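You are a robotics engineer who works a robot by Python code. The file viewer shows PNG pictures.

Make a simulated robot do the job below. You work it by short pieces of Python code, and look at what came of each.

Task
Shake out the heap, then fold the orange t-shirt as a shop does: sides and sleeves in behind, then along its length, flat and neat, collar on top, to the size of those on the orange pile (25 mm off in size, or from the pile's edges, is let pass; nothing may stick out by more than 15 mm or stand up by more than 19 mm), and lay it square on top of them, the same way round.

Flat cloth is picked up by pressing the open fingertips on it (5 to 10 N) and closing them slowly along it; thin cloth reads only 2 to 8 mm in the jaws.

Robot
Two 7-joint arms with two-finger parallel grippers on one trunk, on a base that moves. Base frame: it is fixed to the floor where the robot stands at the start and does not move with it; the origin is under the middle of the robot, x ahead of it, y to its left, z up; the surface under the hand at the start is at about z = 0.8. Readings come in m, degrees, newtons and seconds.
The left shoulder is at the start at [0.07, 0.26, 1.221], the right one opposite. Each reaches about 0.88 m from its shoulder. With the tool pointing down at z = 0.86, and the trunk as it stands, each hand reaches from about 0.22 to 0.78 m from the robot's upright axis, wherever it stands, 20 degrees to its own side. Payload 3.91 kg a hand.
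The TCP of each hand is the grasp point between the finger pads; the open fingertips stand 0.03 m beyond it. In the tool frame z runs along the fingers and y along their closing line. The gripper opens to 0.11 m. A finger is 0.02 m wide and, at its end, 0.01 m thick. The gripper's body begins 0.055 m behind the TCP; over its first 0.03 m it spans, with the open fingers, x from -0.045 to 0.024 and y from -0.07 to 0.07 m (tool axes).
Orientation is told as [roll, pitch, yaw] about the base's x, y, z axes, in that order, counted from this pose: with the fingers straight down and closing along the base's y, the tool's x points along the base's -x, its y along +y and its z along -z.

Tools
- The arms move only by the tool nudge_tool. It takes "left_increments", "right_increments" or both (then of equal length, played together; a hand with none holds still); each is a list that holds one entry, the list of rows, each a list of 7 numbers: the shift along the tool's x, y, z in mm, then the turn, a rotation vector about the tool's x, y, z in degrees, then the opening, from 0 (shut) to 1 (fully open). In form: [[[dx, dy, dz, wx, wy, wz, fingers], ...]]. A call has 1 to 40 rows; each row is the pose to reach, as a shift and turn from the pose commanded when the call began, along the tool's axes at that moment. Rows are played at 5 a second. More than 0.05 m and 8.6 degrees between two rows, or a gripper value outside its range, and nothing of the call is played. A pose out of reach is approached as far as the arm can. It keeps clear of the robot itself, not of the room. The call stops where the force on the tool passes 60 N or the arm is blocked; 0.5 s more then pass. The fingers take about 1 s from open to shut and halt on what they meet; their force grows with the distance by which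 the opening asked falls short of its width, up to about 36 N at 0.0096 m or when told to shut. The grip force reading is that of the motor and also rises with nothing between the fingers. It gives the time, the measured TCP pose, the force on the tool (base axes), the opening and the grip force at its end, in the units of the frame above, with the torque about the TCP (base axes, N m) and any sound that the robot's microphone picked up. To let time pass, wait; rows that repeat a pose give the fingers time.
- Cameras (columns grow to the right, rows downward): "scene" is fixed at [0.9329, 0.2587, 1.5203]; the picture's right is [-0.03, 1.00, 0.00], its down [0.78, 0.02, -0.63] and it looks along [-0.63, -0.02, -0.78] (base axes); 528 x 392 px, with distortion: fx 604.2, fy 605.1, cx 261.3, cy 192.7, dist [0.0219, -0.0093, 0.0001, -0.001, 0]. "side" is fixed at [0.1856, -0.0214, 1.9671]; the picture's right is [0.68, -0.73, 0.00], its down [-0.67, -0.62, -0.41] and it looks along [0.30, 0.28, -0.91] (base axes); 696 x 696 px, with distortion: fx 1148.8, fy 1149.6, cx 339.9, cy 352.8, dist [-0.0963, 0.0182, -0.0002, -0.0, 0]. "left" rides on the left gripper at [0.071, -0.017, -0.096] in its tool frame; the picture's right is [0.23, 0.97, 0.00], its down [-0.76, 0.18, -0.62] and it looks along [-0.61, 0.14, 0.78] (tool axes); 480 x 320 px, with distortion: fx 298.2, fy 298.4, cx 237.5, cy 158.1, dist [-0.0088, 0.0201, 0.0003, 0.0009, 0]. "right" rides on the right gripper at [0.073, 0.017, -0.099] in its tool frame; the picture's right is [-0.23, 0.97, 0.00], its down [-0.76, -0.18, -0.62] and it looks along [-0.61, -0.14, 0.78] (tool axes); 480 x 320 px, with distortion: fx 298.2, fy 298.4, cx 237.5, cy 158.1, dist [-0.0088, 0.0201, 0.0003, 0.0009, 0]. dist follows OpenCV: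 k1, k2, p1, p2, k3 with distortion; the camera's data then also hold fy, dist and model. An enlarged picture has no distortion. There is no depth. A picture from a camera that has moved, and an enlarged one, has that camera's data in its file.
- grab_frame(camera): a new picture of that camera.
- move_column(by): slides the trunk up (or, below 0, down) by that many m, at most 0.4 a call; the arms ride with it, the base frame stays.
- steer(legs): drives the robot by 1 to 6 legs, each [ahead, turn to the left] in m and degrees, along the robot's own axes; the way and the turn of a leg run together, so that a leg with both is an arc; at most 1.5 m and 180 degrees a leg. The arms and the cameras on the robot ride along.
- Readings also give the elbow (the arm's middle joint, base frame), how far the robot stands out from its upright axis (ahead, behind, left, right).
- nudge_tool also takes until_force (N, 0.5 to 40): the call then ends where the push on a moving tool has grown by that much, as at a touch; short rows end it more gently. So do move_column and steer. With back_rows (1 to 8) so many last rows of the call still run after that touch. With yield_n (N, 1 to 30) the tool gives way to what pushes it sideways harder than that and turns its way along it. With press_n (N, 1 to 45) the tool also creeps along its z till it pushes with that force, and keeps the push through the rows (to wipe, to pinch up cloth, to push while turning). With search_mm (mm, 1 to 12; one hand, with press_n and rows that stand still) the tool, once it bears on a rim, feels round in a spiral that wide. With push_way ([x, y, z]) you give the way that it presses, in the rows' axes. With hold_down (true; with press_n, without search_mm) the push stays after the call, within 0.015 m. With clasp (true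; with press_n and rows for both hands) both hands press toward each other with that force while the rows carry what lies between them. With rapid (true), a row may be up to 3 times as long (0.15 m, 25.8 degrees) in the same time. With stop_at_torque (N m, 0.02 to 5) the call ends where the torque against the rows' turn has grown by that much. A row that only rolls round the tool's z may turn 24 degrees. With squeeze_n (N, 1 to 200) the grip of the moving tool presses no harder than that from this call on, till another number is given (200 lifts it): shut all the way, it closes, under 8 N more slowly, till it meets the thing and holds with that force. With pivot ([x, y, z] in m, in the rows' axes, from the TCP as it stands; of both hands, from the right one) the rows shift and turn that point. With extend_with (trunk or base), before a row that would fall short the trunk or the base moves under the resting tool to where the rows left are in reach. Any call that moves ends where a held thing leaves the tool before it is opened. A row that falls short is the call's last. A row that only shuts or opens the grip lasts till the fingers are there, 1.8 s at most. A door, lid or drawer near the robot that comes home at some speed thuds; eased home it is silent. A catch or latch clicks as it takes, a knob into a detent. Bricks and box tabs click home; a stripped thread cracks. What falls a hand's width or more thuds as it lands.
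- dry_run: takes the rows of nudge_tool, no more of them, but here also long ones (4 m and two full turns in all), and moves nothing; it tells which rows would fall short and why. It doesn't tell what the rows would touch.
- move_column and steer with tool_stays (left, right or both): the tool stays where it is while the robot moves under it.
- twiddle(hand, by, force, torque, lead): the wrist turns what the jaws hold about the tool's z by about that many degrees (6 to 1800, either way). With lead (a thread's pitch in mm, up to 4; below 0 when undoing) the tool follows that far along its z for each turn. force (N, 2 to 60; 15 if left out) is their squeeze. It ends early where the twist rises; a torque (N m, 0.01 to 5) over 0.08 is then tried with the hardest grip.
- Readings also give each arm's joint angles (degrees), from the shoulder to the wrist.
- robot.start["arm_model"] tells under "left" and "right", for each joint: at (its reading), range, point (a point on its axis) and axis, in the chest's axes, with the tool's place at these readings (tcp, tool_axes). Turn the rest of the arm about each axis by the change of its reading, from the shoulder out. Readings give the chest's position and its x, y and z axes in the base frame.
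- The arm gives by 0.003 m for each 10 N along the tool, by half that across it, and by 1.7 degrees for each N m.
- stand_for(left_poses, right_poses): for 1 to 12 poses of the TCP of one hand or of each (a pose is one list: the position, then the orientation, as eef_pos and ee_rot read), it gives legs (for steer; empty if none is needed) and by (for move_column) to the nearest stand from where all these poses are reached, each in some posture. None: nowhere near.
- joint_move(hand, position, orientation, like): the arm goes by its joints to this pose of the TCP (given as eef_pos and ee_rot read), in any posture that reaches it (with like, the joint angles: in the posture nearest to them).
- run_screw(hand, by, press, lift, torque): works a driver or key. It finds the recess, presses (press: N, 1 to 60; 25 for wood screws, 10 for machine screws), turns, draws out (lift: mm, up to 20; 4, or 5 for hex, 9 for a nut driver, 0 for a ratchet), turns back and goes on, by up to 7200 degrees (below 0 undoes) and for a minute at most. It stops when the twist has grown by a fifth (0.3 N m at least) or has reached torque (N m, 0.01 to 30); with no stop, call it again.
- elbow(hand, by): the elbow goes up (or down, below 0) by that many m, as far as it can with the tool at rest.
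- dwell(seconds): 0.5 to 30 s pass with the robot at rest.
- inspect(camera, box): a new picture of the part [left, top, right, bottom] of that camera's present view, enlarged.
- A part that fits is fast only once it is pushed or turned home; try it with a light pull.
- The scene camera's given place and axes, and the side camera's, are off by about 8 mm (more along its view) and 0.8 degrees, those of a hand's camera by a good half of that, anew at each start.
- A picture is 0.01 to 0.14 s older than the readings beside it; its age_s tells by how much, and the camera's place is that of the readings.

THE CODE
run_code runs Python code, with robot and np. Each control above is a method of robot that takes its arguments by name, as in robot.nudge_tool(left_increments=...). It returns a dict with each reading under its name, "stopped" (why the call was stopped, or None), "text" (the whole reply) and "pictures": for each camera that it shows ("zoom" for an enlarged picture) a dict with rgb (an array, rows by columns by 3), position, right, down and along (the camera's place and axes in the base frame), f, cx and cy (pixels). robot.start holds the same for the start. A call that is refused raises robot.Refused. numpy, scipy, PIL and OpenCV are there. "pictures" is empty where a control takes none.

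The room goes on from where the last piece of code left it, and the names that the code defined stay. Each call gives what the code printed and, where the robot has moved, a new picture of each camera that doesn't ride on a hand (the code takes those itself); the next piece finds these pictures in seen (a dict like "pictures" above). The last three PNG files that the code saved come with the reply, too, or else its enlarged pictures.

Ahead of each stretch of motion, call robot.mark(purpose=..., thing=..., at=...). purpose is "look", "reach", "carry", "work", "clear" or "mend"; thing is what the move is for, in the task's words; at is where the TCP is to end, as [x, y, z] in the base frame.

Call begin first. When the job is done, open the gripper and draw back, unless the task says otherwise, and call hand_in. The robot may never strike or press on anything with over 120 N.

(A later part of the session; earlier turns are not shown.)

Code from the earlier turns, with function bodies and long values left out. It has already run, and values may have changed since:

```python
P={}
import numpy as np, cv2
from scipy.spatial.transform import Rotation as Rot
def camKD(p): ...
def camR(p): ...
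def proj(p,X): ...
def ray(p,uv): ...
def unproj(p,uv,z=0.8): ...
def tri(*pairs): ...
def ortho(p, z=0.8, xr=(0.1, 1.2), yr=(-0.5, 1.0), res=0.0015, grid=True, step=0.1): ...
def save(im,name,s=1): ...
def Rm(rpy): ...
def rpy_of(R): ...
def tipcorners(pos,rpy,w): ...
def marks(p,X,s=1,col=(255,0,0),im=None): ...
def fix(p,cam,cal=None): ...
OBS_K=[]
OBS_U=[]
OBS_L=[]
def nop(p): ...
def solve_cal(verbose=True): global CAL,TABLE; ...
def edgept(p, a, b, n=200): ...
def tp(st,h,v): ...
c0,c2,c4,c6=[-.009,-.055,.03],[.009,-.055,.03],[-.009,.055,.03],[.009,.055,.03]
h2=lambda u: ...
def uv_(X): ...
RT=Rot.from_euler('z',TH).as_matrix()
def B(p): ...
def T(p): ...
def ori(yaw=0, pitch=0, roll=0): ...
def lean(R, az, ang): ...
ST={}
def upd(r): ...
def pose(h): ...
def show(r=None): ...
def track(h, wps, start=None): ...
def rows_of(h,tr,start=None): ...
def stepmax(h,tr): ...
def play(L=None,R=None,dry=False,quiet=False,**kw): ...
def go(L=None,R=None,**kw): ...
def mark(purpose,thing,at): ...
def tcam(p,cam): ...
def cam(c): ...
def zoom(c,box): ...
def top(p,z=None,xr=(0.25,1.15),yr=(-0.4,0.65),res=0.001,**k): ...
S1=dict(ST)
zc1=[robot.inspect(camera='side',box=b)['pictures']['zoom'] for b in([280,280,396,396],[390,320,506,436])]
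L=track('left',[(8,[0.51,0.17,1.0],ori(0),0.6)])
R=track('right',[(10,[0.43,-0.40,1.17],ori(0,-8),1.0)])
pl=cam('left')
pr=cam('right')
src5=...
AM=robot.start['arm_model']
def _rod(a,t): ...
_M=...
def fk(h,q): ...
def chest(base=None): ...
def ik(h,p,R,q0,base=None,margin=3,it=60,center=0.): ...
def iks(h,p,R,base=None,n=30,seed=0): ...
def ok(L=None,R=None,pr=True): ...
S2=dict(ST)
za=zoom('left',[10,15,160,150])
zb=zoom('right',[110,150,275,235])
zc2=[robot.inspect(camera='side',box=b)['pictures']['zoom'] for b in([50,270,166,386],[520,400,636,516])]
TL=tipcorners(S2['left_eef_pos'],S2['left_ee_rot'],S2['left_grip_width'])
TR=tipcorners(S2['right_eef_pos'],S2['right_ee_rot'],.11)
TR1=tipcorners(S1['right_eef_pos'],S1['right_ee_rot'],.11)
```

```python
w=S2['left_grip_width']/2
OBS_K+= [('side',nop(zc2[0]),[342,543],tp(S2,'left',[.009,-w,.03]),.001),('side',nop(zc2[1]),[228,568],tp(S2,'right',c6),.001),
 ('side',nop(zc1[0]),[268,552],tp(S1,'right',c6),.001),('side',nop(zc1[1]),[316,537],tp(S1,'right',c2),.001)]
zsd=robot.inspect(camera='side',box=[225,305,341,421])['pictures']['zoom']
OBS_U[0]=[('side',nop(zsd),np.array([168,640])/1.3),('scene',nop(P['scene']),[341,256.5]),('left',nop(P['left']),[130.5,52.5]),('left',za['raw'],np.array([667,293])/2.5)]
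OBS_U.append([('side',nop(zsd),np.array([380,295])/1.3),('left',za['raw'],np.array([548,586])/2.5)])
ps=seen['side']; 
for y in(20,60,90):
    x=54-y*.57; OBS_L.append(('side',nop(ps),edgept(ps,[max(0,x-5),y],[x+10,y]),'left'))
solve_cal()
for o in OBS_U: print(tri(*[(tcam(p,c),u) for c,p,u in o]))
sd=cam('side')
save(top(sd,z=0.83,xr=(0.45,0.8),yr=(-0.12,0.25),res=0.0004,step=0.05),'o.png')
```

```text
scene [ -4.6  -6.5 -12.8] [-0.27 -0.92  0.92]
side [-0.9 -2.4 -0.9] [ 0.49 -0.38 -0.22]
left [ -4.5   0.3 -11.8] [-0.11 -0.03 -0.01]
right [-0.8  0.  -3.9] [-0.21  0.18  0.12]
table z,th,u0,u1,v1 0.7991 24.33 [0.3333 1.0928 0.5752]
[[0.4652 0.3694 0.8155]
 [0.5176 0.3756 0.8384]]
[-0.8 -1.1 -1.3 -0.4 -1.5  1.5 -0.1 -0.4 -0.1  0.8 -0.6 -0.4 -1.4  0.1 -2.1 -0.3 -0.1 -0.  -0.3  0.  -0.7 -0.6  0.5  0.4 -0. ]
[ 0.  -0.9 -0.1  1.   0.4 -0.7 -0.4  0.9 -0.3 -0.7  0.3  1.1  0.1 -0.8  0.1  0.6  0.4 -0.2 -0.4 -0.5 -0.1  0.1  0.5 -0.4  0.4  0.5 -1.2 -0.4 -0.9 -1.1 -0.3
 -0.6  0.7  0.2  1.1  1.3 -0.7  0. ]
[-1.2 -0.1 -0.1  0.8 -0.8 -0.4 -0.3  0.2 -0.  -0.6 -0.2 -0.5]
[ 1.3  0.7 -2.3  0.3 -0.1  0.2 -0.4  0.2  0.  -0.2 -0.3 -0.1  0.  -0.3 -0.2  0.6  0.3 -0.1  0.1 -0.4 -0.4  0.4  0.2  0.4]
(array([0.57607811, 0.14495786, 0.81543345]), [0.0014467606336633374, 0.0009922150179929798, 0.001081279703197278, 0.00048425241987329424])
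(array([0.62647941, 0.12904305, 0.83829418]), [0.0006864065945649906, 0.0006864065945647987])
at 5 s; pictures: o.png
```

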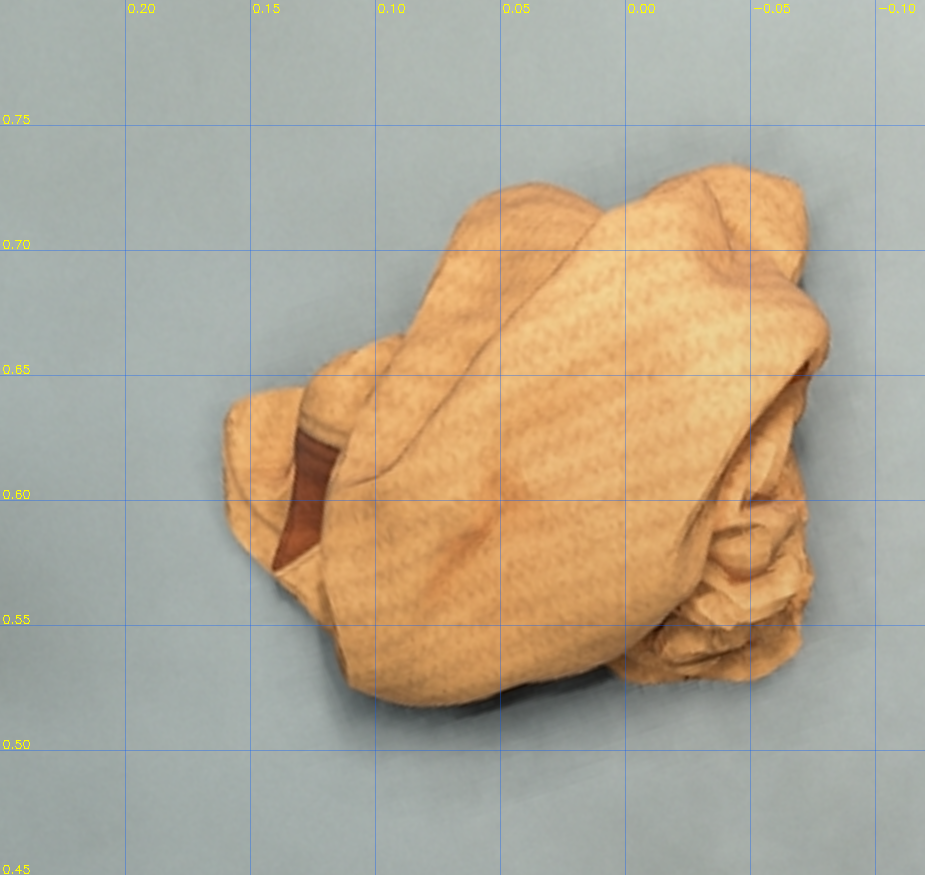

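```python
src6=r'''
ZT=0.800
def run(L=None,R=None,**kw):
    k2={k:v for k,v in kw.items() if k in()}
    tr={h:t for h,t in(('left',L),('right',R)) if t is not None}
    n=max(len(t) for t in tr.values()); tr={h:list(t)+[t[-1]]*(n-len(t)) for h,t in tr.items()}
    r=robot.dry_run(**{h+'_increments':[rows_of(h,t)] for h,t in tr.items()})
    if 'would fall short' in r['text'] and 'no row' not in r['text'].lower():
        print('NOT PLAYED:',r['text']); raise RuntimeError('dry run failed')
    return play(L,R,**kw)
'''
open('helpers.py','a').write(src6); exec(src6)
RG=ori(-90,15)
G=np.array([0.603,0.136,0.812]); tcpG=G-0.03*RG[:,2]
L=track('left',[(12,tcpG-0.08*RG[:,2],RG,0.8)])
R=track('right',[(12,[0.60,-0.25,1.17],ori(-90,0),1.0)])
r=play(L,R,dry=True); print({k:v for k,v in r.items() if k not in('pictures','text')})
```

```text
rows 12 {'left': (np.float64(0.0151), np.float64(7.55)), 'right': (np.float64(0.011), np.float64(7.47))}
left hand would fall short: row 10, 11, 12 (row 10: joint 1, 2 at its end (1 is at the shoulder); short by 0.014 m and 6.0 degrees; another posture of the arm reaches the last pose; with extend_with the robot looks for a place from which the rows are in reach)
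{'stopped': None, 'left hand would fall short': 'row 10, 11, 12 (row 10: joint 1, 2 at its end (1 is at the shoulder); short by 0.014 m and 6.0 degrees; another posture of the arm reaches the last pose; with extend_with the robot looks for a place from which the rows are in reach)'}
at 5 s; pictures: scene, side
```

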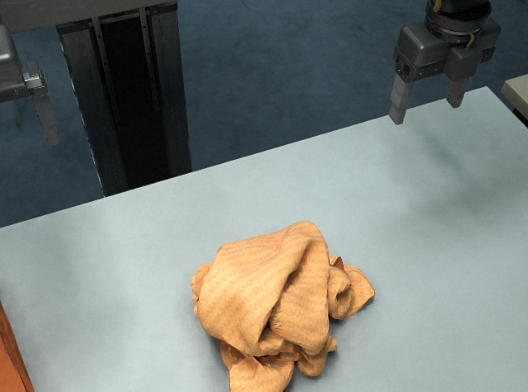

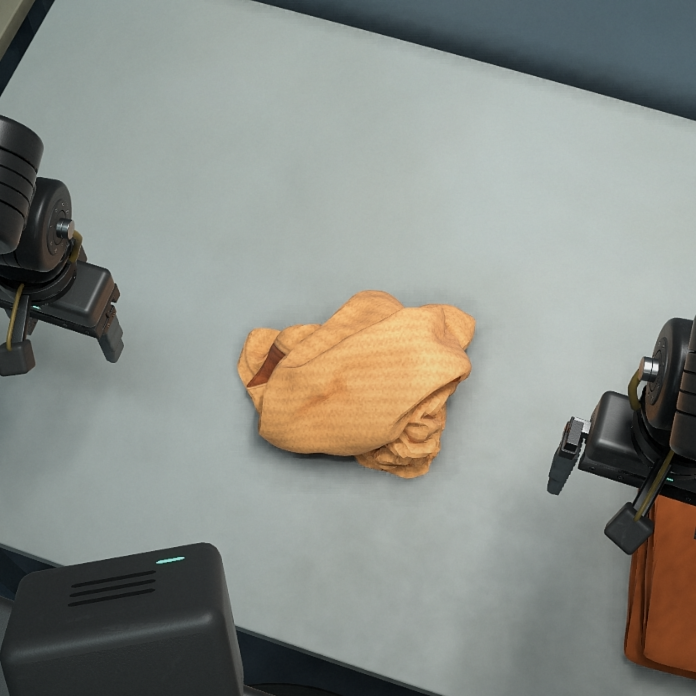

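```python
ph=tcpG-0.08*RG[:,2]
sol=iks('left',ph,RG)
for q,el in sol: print(q.round(0),el.round(2))
q0=np.array(ST['left_joint angles']); c,C=chest()
for t in np.linspace(0,1,11):
    a,A,pts,_=fk('left',q0+(sol[0][0]-q0)*t); print((c+C@a).round(2),(C@A[:,2]).round(2),(c+C@pts[3]).round(2))
```

```text
[  93.   36. -104.  106.  -63.    4.   70.] [0.49 0.43 1.23]
[0.51 0.28 1.02] [ 0. -0. -1.] [0.41 0.46 1.41]
[0.51 0.37 1.05] [ 0.1   0.01 -0.99] [0.33 0.52 1.42]
[0.5  0.44 1.05] [ 0.17 -0.04 -0.98] [0.26 0.56 1.39]
[0.48 0.47 1.02] [ 0.22 -0.13 -0.97] [0.21 0.59 1.34]
[0.48 0.47 0.98] [ 0.24 -0.25 -0.94] [0.19 0.61 1.27]
[0.49 0.43 0.93] [ 0.23 -0.39 -0.89] [0.21 0.61 1.21]
[0.51 0.36 0.9 ] [ 0.19 -0.5  -0.84] [0.25 0.6  1.15]
[0.53 0.29 0.89] [ 0.11 -0.57 -0.82] [0.31 0.58 1.13]
[0.56 0.23 0.89] [ 0.02 -0.55 -0.83] [0.38 0.54 1.13]
[0.58 0.18 0.9 ] [-0.03 -0.45 -0.89] [0.45 0.49 1.17]
[0.6  0.16 0.92] [-0.   -0.26 -0.97] [0.49 0.43 1.23]
at 5 s; pictures: none, as the robot has not moved
```

```python
def jm(h,p,R,like):
    r=upd(robot.joint_move(hand=h,position=B(p).tolist(),orientation=rpy_of(RT@R).tolist(),like=[float(v) for v in like])); show(r); return r
ph=tcpG-0.11*RG[:,2]
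q,e,el=ik('left',ph,RG,sol[0][0],center=20)
mark('reach','sleeve of the heap',ph)
jm('left',ph,RG,q)
pl=cam('left'); save(pl['rgb'],'l.png',2)
```

```text
stopped: None
left [0.603  0.1714 0.9471] ypr [-90.   15.2   0. ] w 0.077 gf 0.0 F [ 0.2 -0.3  0.2] elb [0.49 0.44 1.24] q [95.4, 37.7, -102.3, 107.8, -65.9, 6.4, 71.2]
right [ 0.4809 -0.2363  1.1143] ypr [-0.4 -4.7 -0.2] w 0.11 gf 0.1 F [0.3 0.1 0.3] elb [ 0.38 -0.41  1.51] q [146.7, 23.3, -136.8, 131.4, -43.6, 32.2, -172.2]
t 10.7 base [ 0.1   -0.019] -0.4 chest z 1.2209
at 11 s; pictures: scene, side, l.png
```

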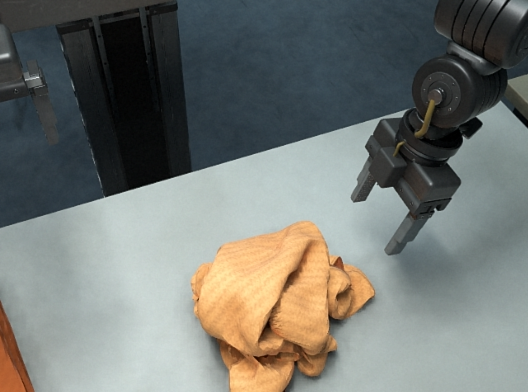

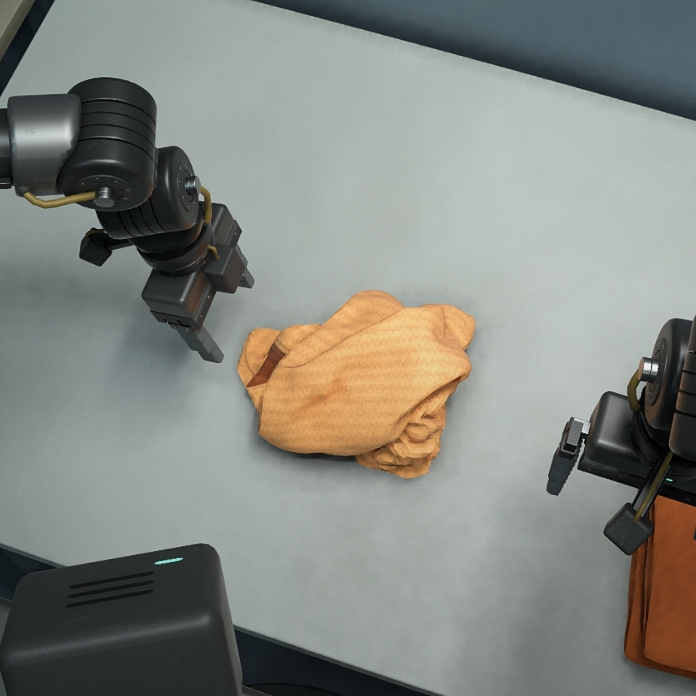

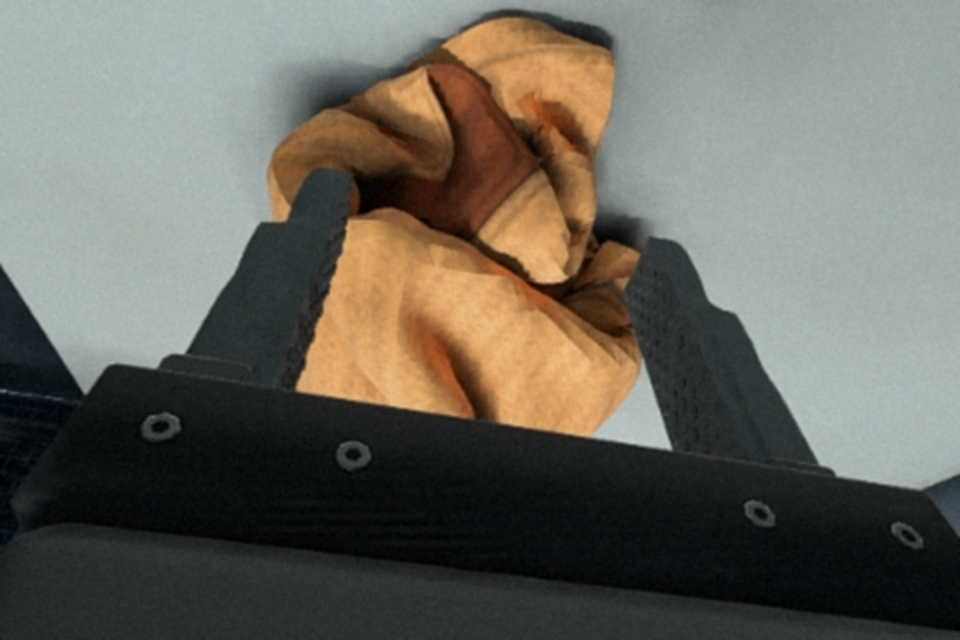

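```python
G=np.array([0.603,0.133,0.811]); tcpG=G-0.03*RG[:,2]
L=track('left',[(7,tcpG,RG,0.8),(5,None,None,0.0),(2,None,None,0.0)])
R=track('right',[(13,[0.60,-0.25,1.17],ori(-90,0),1.0)])
mark('reach','sleeve of the heap',tcpG)
run(L,R)
pl=cam('left'); pr=cam('right'); PILE1=pr
save(pl['rgb'],'l.png',2); save(pr['rgb'],'r.png',2)
save(top(pr,z=0.84,xr=(0.3,0.95),yr=(-0.8,-0.15),res=0.0007),'o.png')
```

```text
stopped: None
left [0.6032 0.1411 0.8399] ypr [-90.   14.8  -0.1] w 0.0059 gf 24.7 F [-0.1 -0.4  0.9] elb [0.51 0.41 1.17] q [83.5, 31.5, -105.8, 99.4, -58.2, -2.6, 66.4]
right [ 0.6004 -0.2507  1.17  ] ypr [-89.6   0.1   0.1] w 0.11 gf 0.0 F [0.2 0.2 0.1] elb [ 0.41 -0.42  1.47] q [138.1, 24.2, -126.3, 103.9, -66.9, 38.5, -107.3]
t 14.8 base [ 0.1   -0.019] -0.4 chest z 1.2205
at 15 s; pictures: scene, side, l.png, r.png, o.png
```

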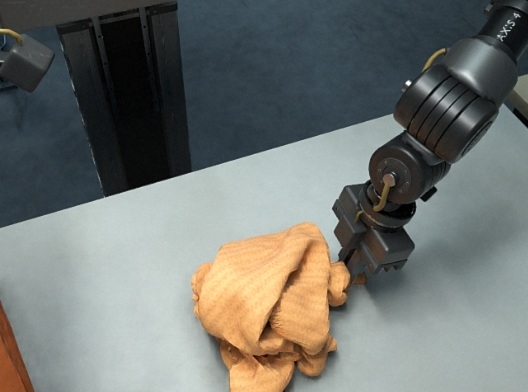

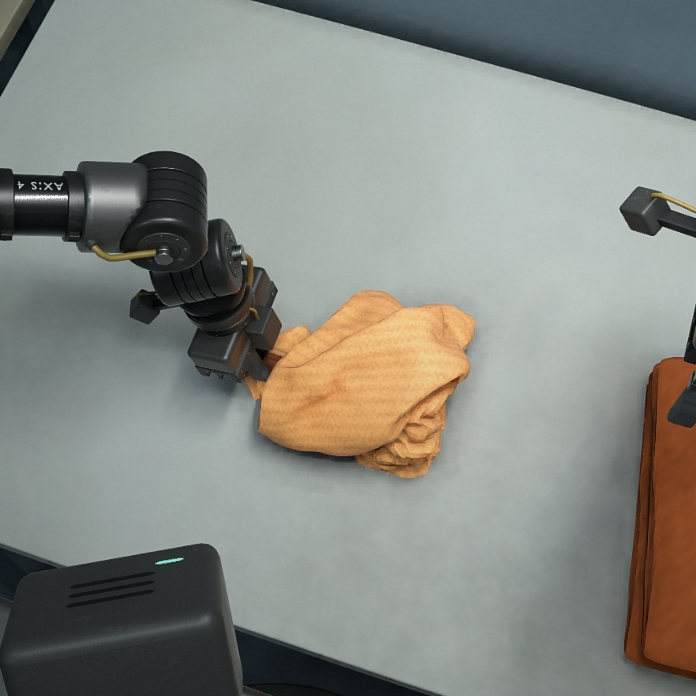

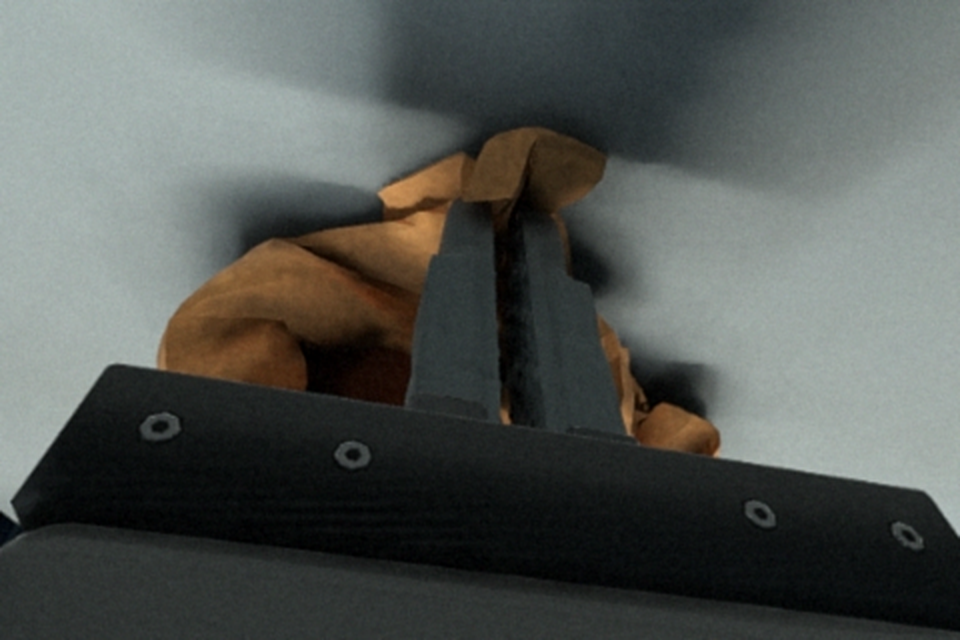

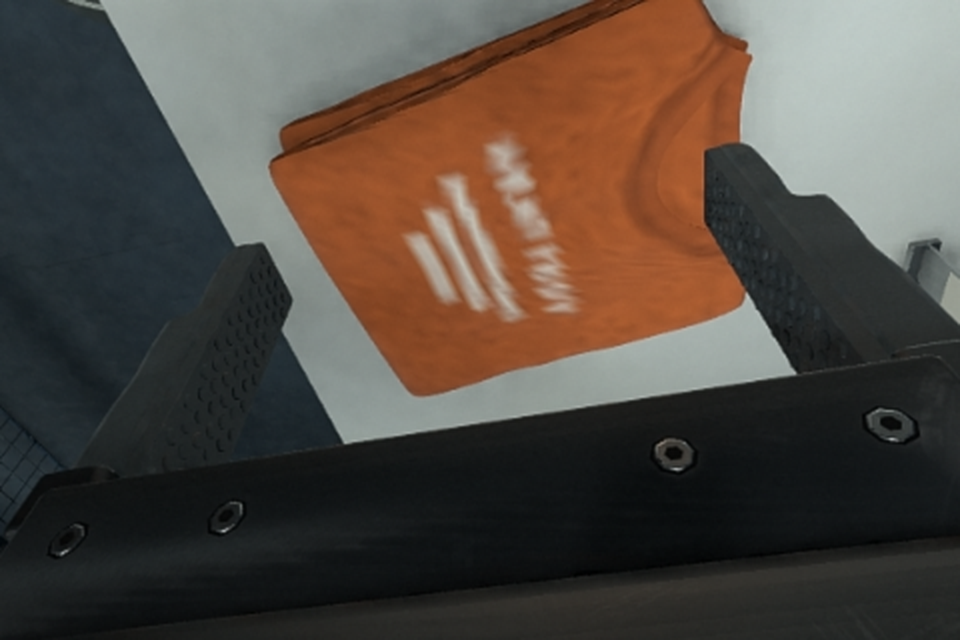

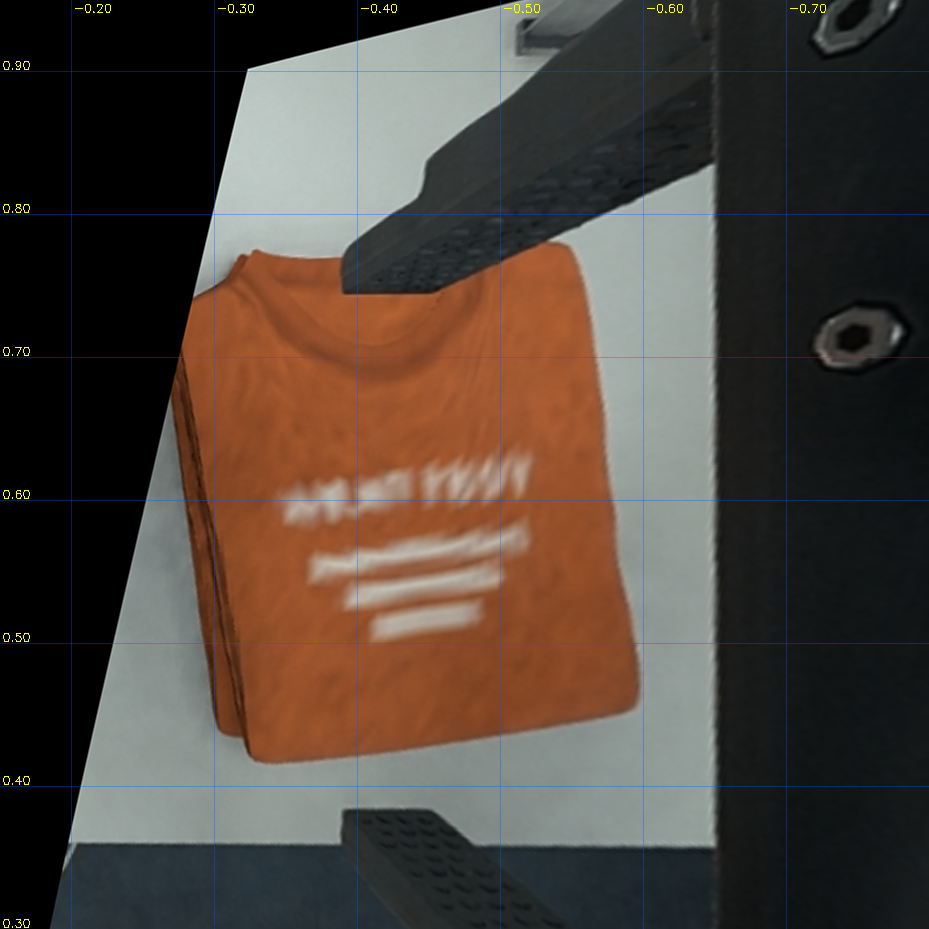

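```python
PILEZ=[zoom('right',b) for b in([120,0,280,110],[260,0,400,110],[130,90,300,210],[270,70,400,170],[430,100,480,160])]
PILES=zoom('side',[600,340,696,696]); PILES2=zoom('side',[590,580,696,696]); PILES3=zoom('side',[600,330,696,430])
RL=lean(ori(-120),-40,75)
L=track('left',[(4,[0.603,0.15,0.96],None,0),(10,[0.61,0.11,1.36],lean(ori(-105),-55,45),0),(9,[0.60,0.10,1.68],RL,0),(3,None,None,0)])
RR=lean(ori(-105),75,85)
R=track('right',[(18,[0.52,-0.27,1.25],RR,1.0)])
play(L,R,dry=True)
```

```text
rows 26 {'left': (np.float64(0.0473), np.float64(4.36)), 'right': (np.float64(0.0064), np.float64(4.79))}
every row is in reach
at 15 s; pictures: scene, side, 053_zoom.png, 054_zoom.png, 055_zoom.png
```

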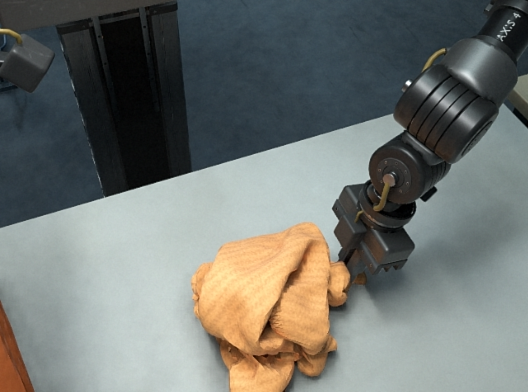

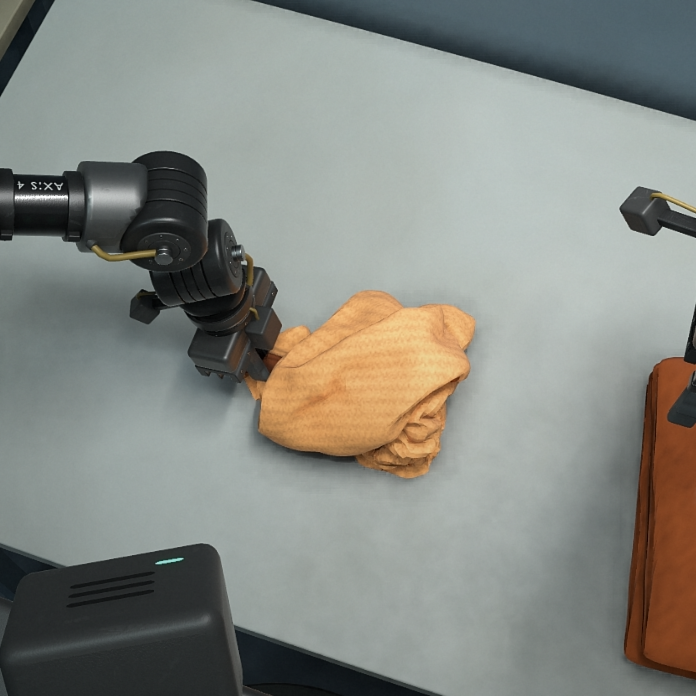

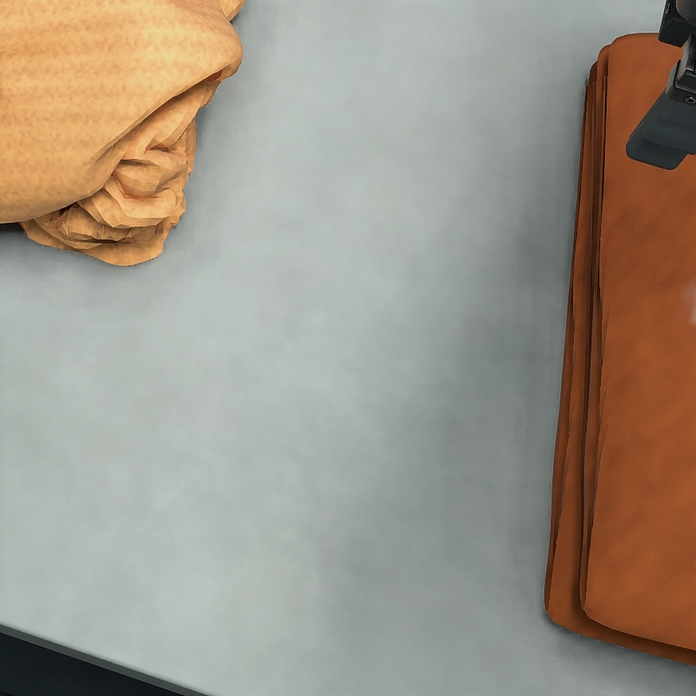

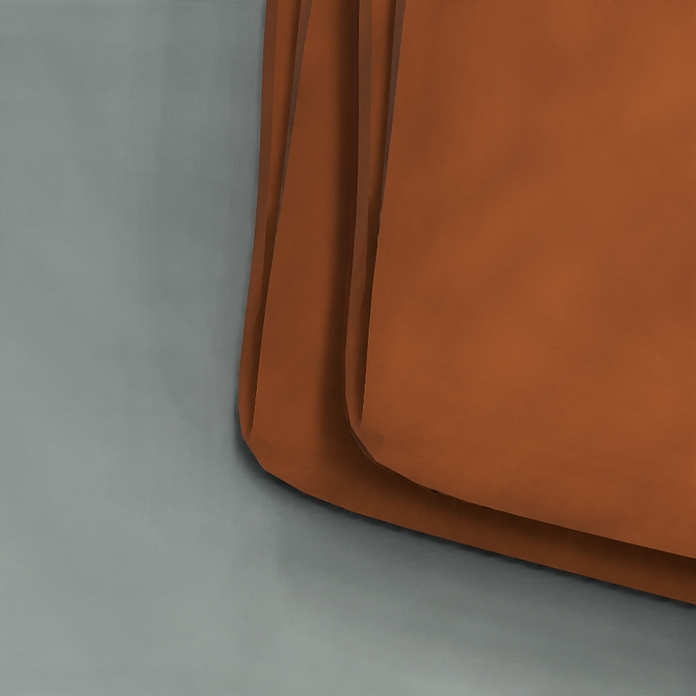

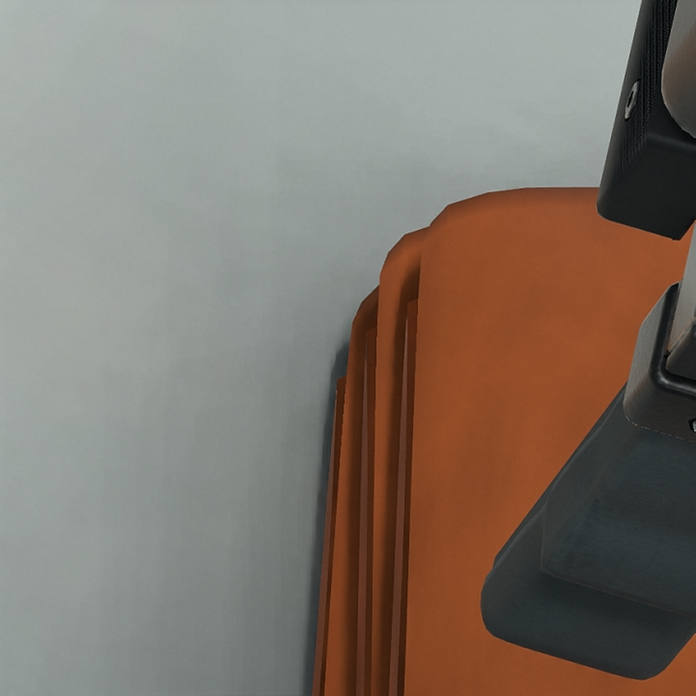

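```python
mark('work','shake out the heap',[0.60,0.10,1.68])
run(L,R)
pl=cam('left'); pr=cam('right')
save(pl['rgb'],'l.png',2); save(pr['rgb'],'r.png',2)
```

```text
stopped: None
left [0.5988 0.1004 1.6803] ypr [-127.2    9.6   74.7] w 0.0056 gf 23.3 F [-1.6 -1.3  1.1] elb [0.31 0.37 1.55] q [156.0, 24.9, -87.4, 64.7, -63.3, 24.4, 42.1]
right [ 0.5199 -0.2708  1.2496] ypr [-105.6  -85.3   -0.4] w 0.11 gf 0.0 F [-0.   0.1  0.1] elb [ 0.23 -0.65  1.25] q [116.7, 82.9, -108.5, 129.8, -5.2, 29.5, -83.9]
t 20.3 base [ 0.1   -0.019] -0.4 chest z 1.2209
at 21 s; pictures: scene, side, l.png, r.png
```

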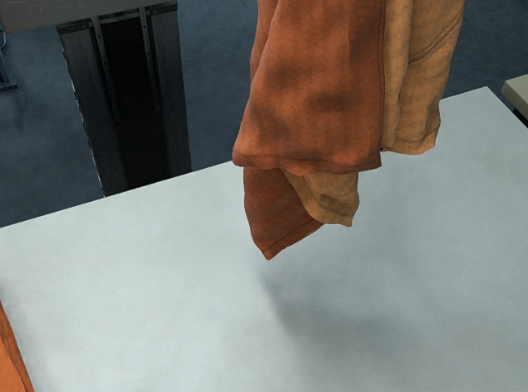

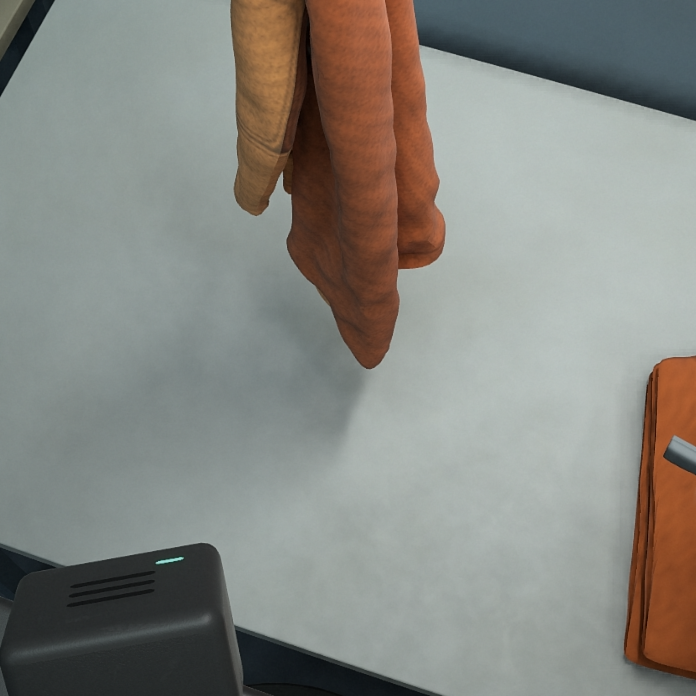

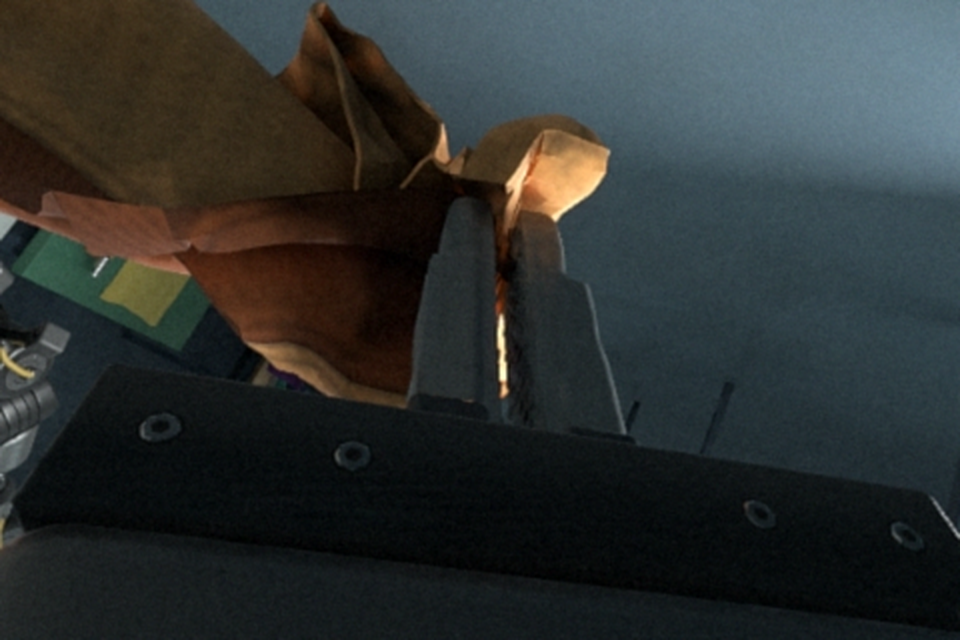

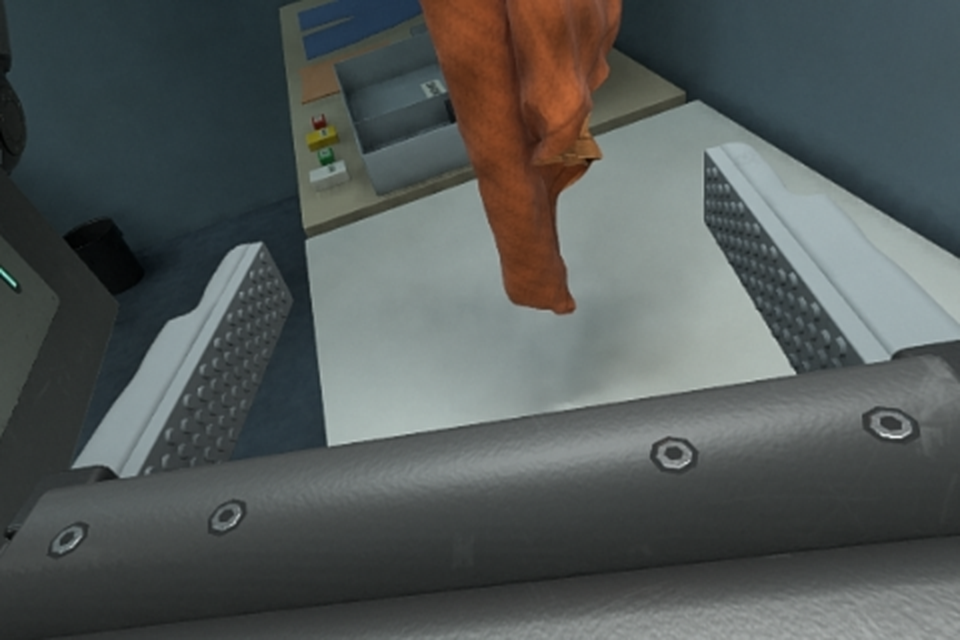

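```python
za=zoom('scene',[200,0,500,280]); zb=zoom('side',[170,0,520,390]); zc=zoom('right',[190,0,340,170])
save(za['rgb'],'z1.png',2.2); save(zb['rgb'],'z2.png',1.5); save(zc['rgb'],'z3.png',2.5)
sc=cam('scene'); sd=cam('side')
print(tri((sc,[268,260]),(sd,[370,368]),(pr,[285,156])))
```

```text
(array([0.60990995, 0.01498273, 0.94000904]), [0.00410655724135167, 0.020234152017319332, 0.019270077245376428])
at 24 s; pictures: z1.png, z2.png, z3.png
```

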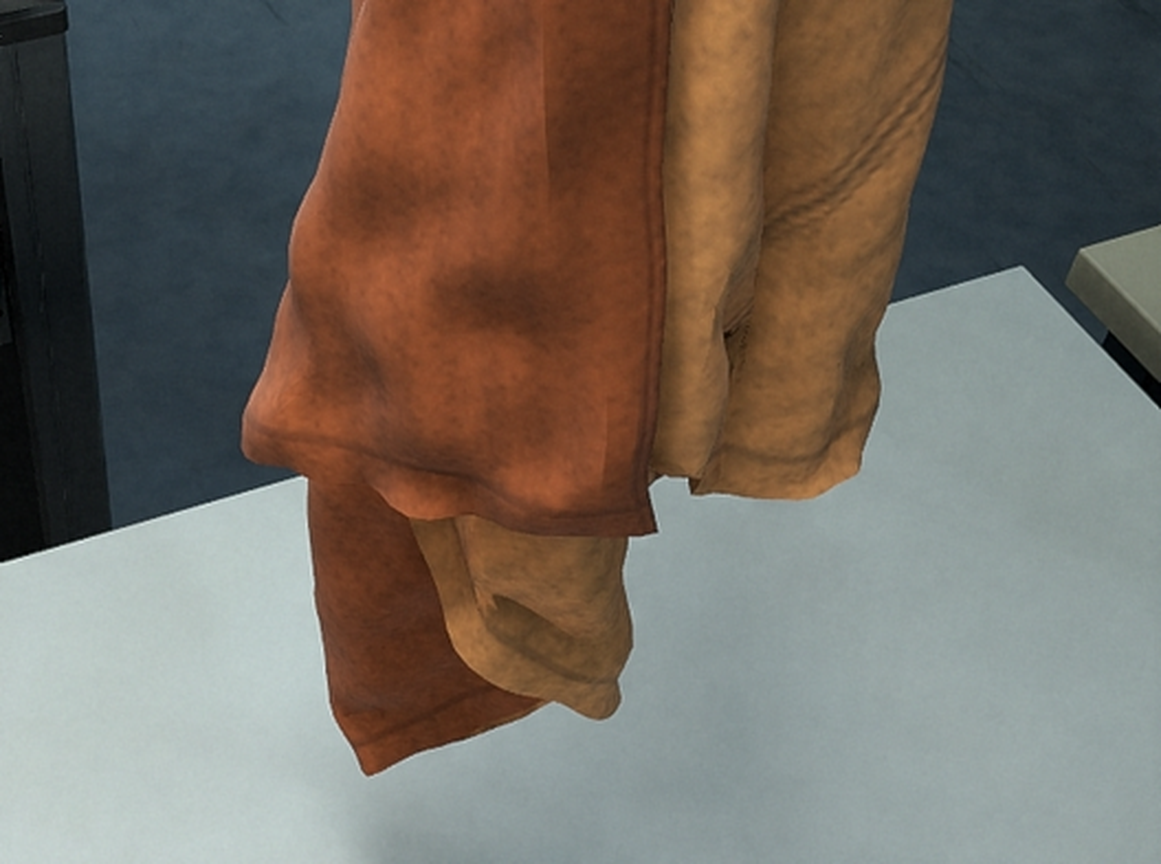

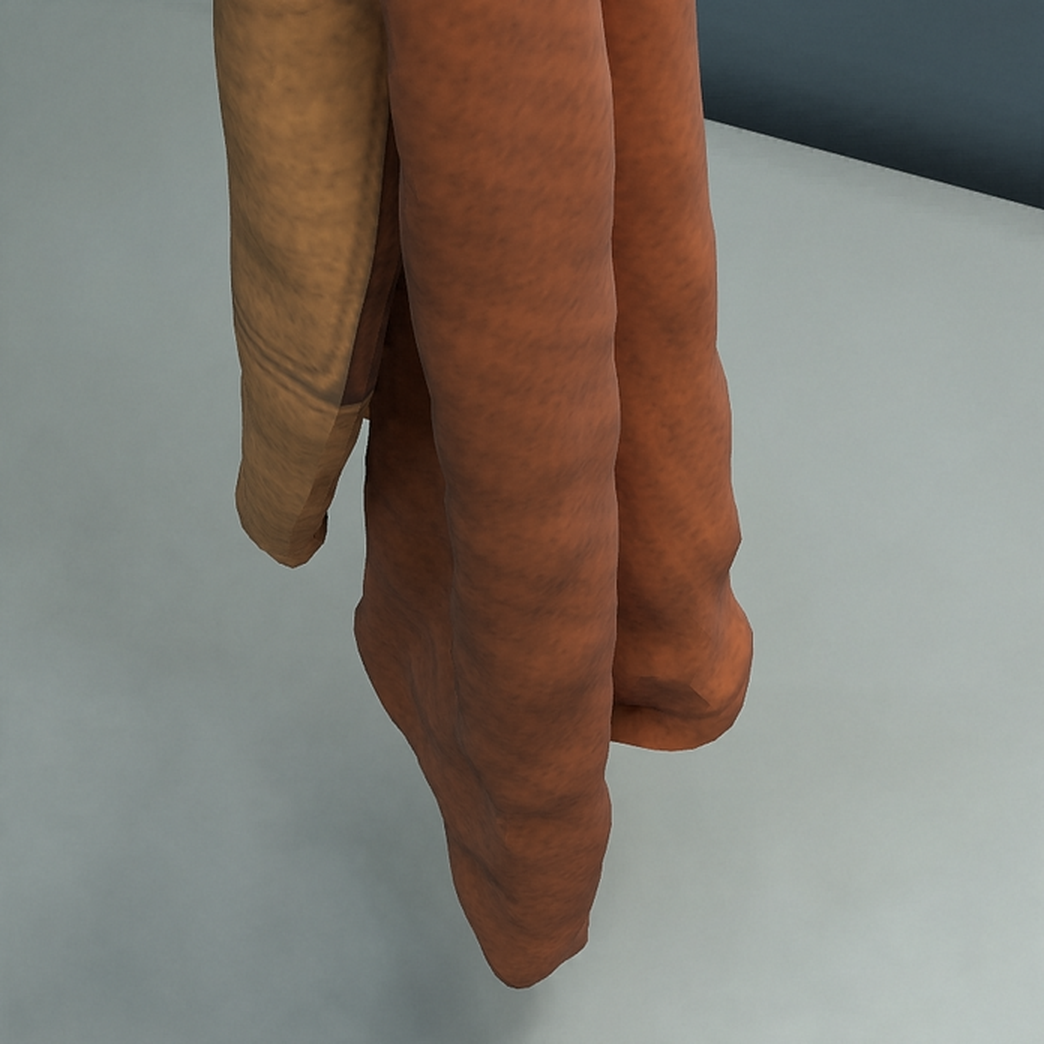

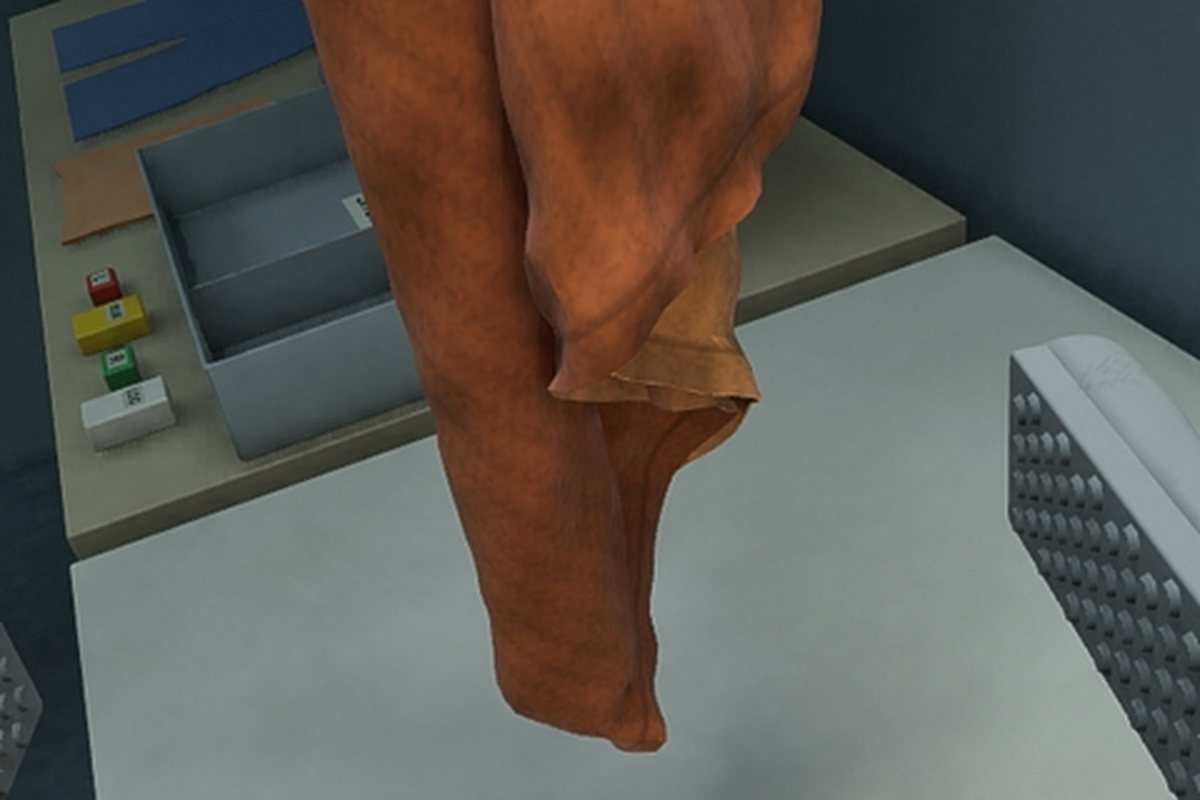

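```python
za=zoom('scene',[225,170,365,275]); zb=zoom('side',[270,220,440,390]); zc=zoom('right',[230,100,320,170])
save(za['rgb'],'z1.png',2); save(zb['rgb'],'z2.png',1); save(zc['rgb'],'z3.png',2)
```

```text
at 24 s; pictures: z1.png, z2.png, z3.png
```

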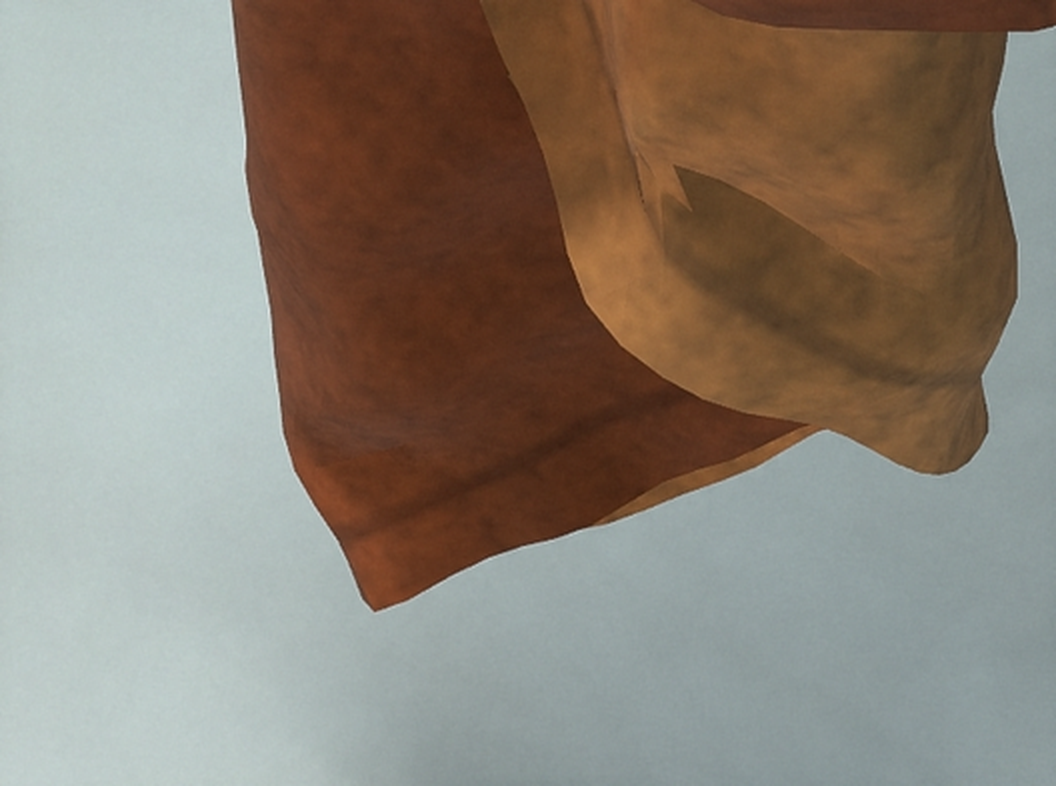

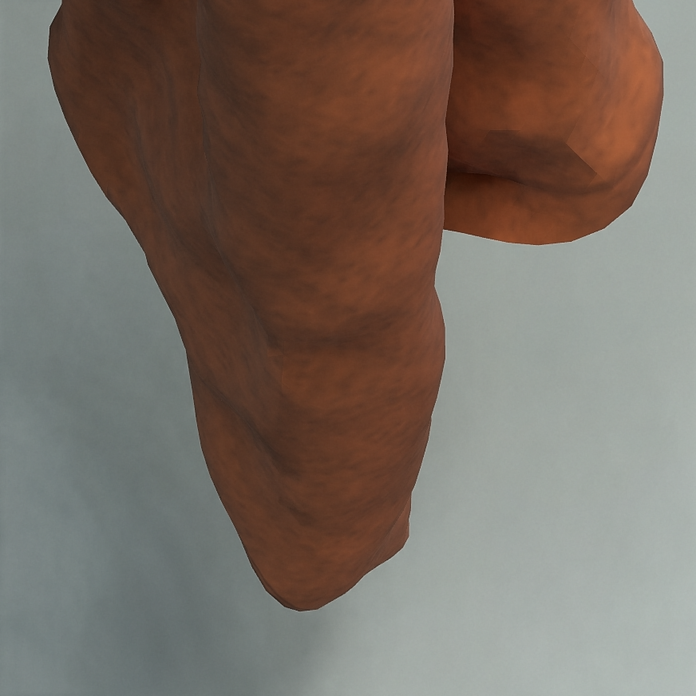

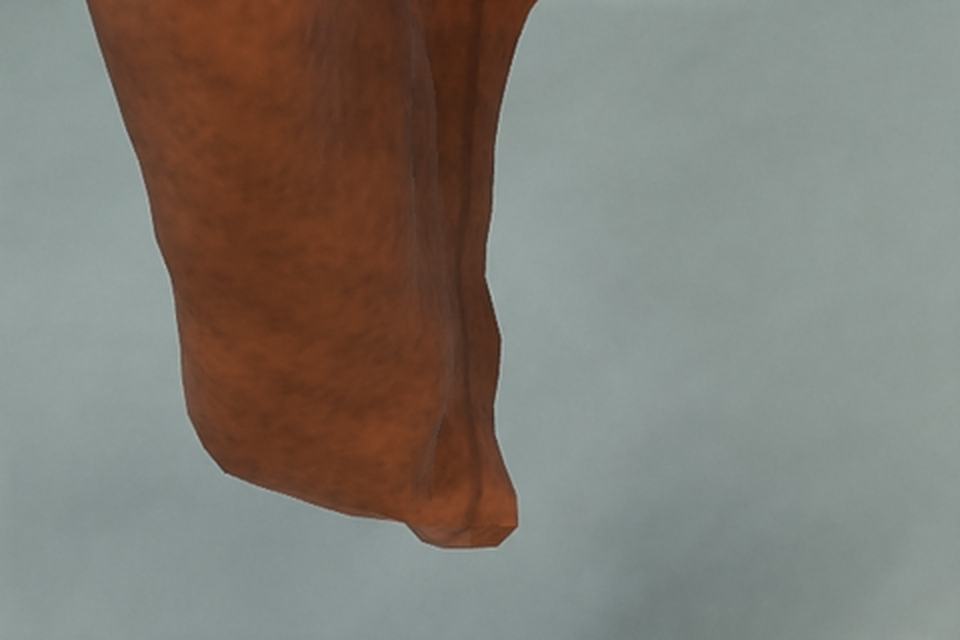

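```python
sc=cam('scene'); sd=cam('side'); pr0=cam('right')
RR=lean(ori(-100),80,122)
mark('look','hanging t-shirt',[0.60,-0.30,1.33])
run(None,track('right',[(6,[0.60,-0.30,1.33],RR,1.0)]))
pr=cam('right'); save(pr['rgb'],'r.png',2)
za=zoom('right',[140,0,380,220]); save(za['rgb'],'z1.png',3)
```

```text
stopped: None
left [0.5975 0.0998 1.6803] ypr [-127.2    9.5   74.7] w 0.0056 gf 23.2 F [-1.9 -1.6  1.1] elb [0.31 0.37 1.55] q [156.0, 25.0, -87.3, 64.8, -63.4, 24.4, 42.2]
right [ 0.5995 -0.2996  1.3301] ypr [  80.3  -57.9 -179.8] w 0.11 gf 0.0 F [ 0.1 -0.   0.3] elb [ 0.33 -0.62  1.23] q [96.1, 67.5, -107.4, 109.2, 50.0, 33.6, -67.9]
t 25.5 base [ 0.1   -0.019] -0.5 chest z 1.2207
at 26 s; pictures: scene, side, r.png, z1.png
```

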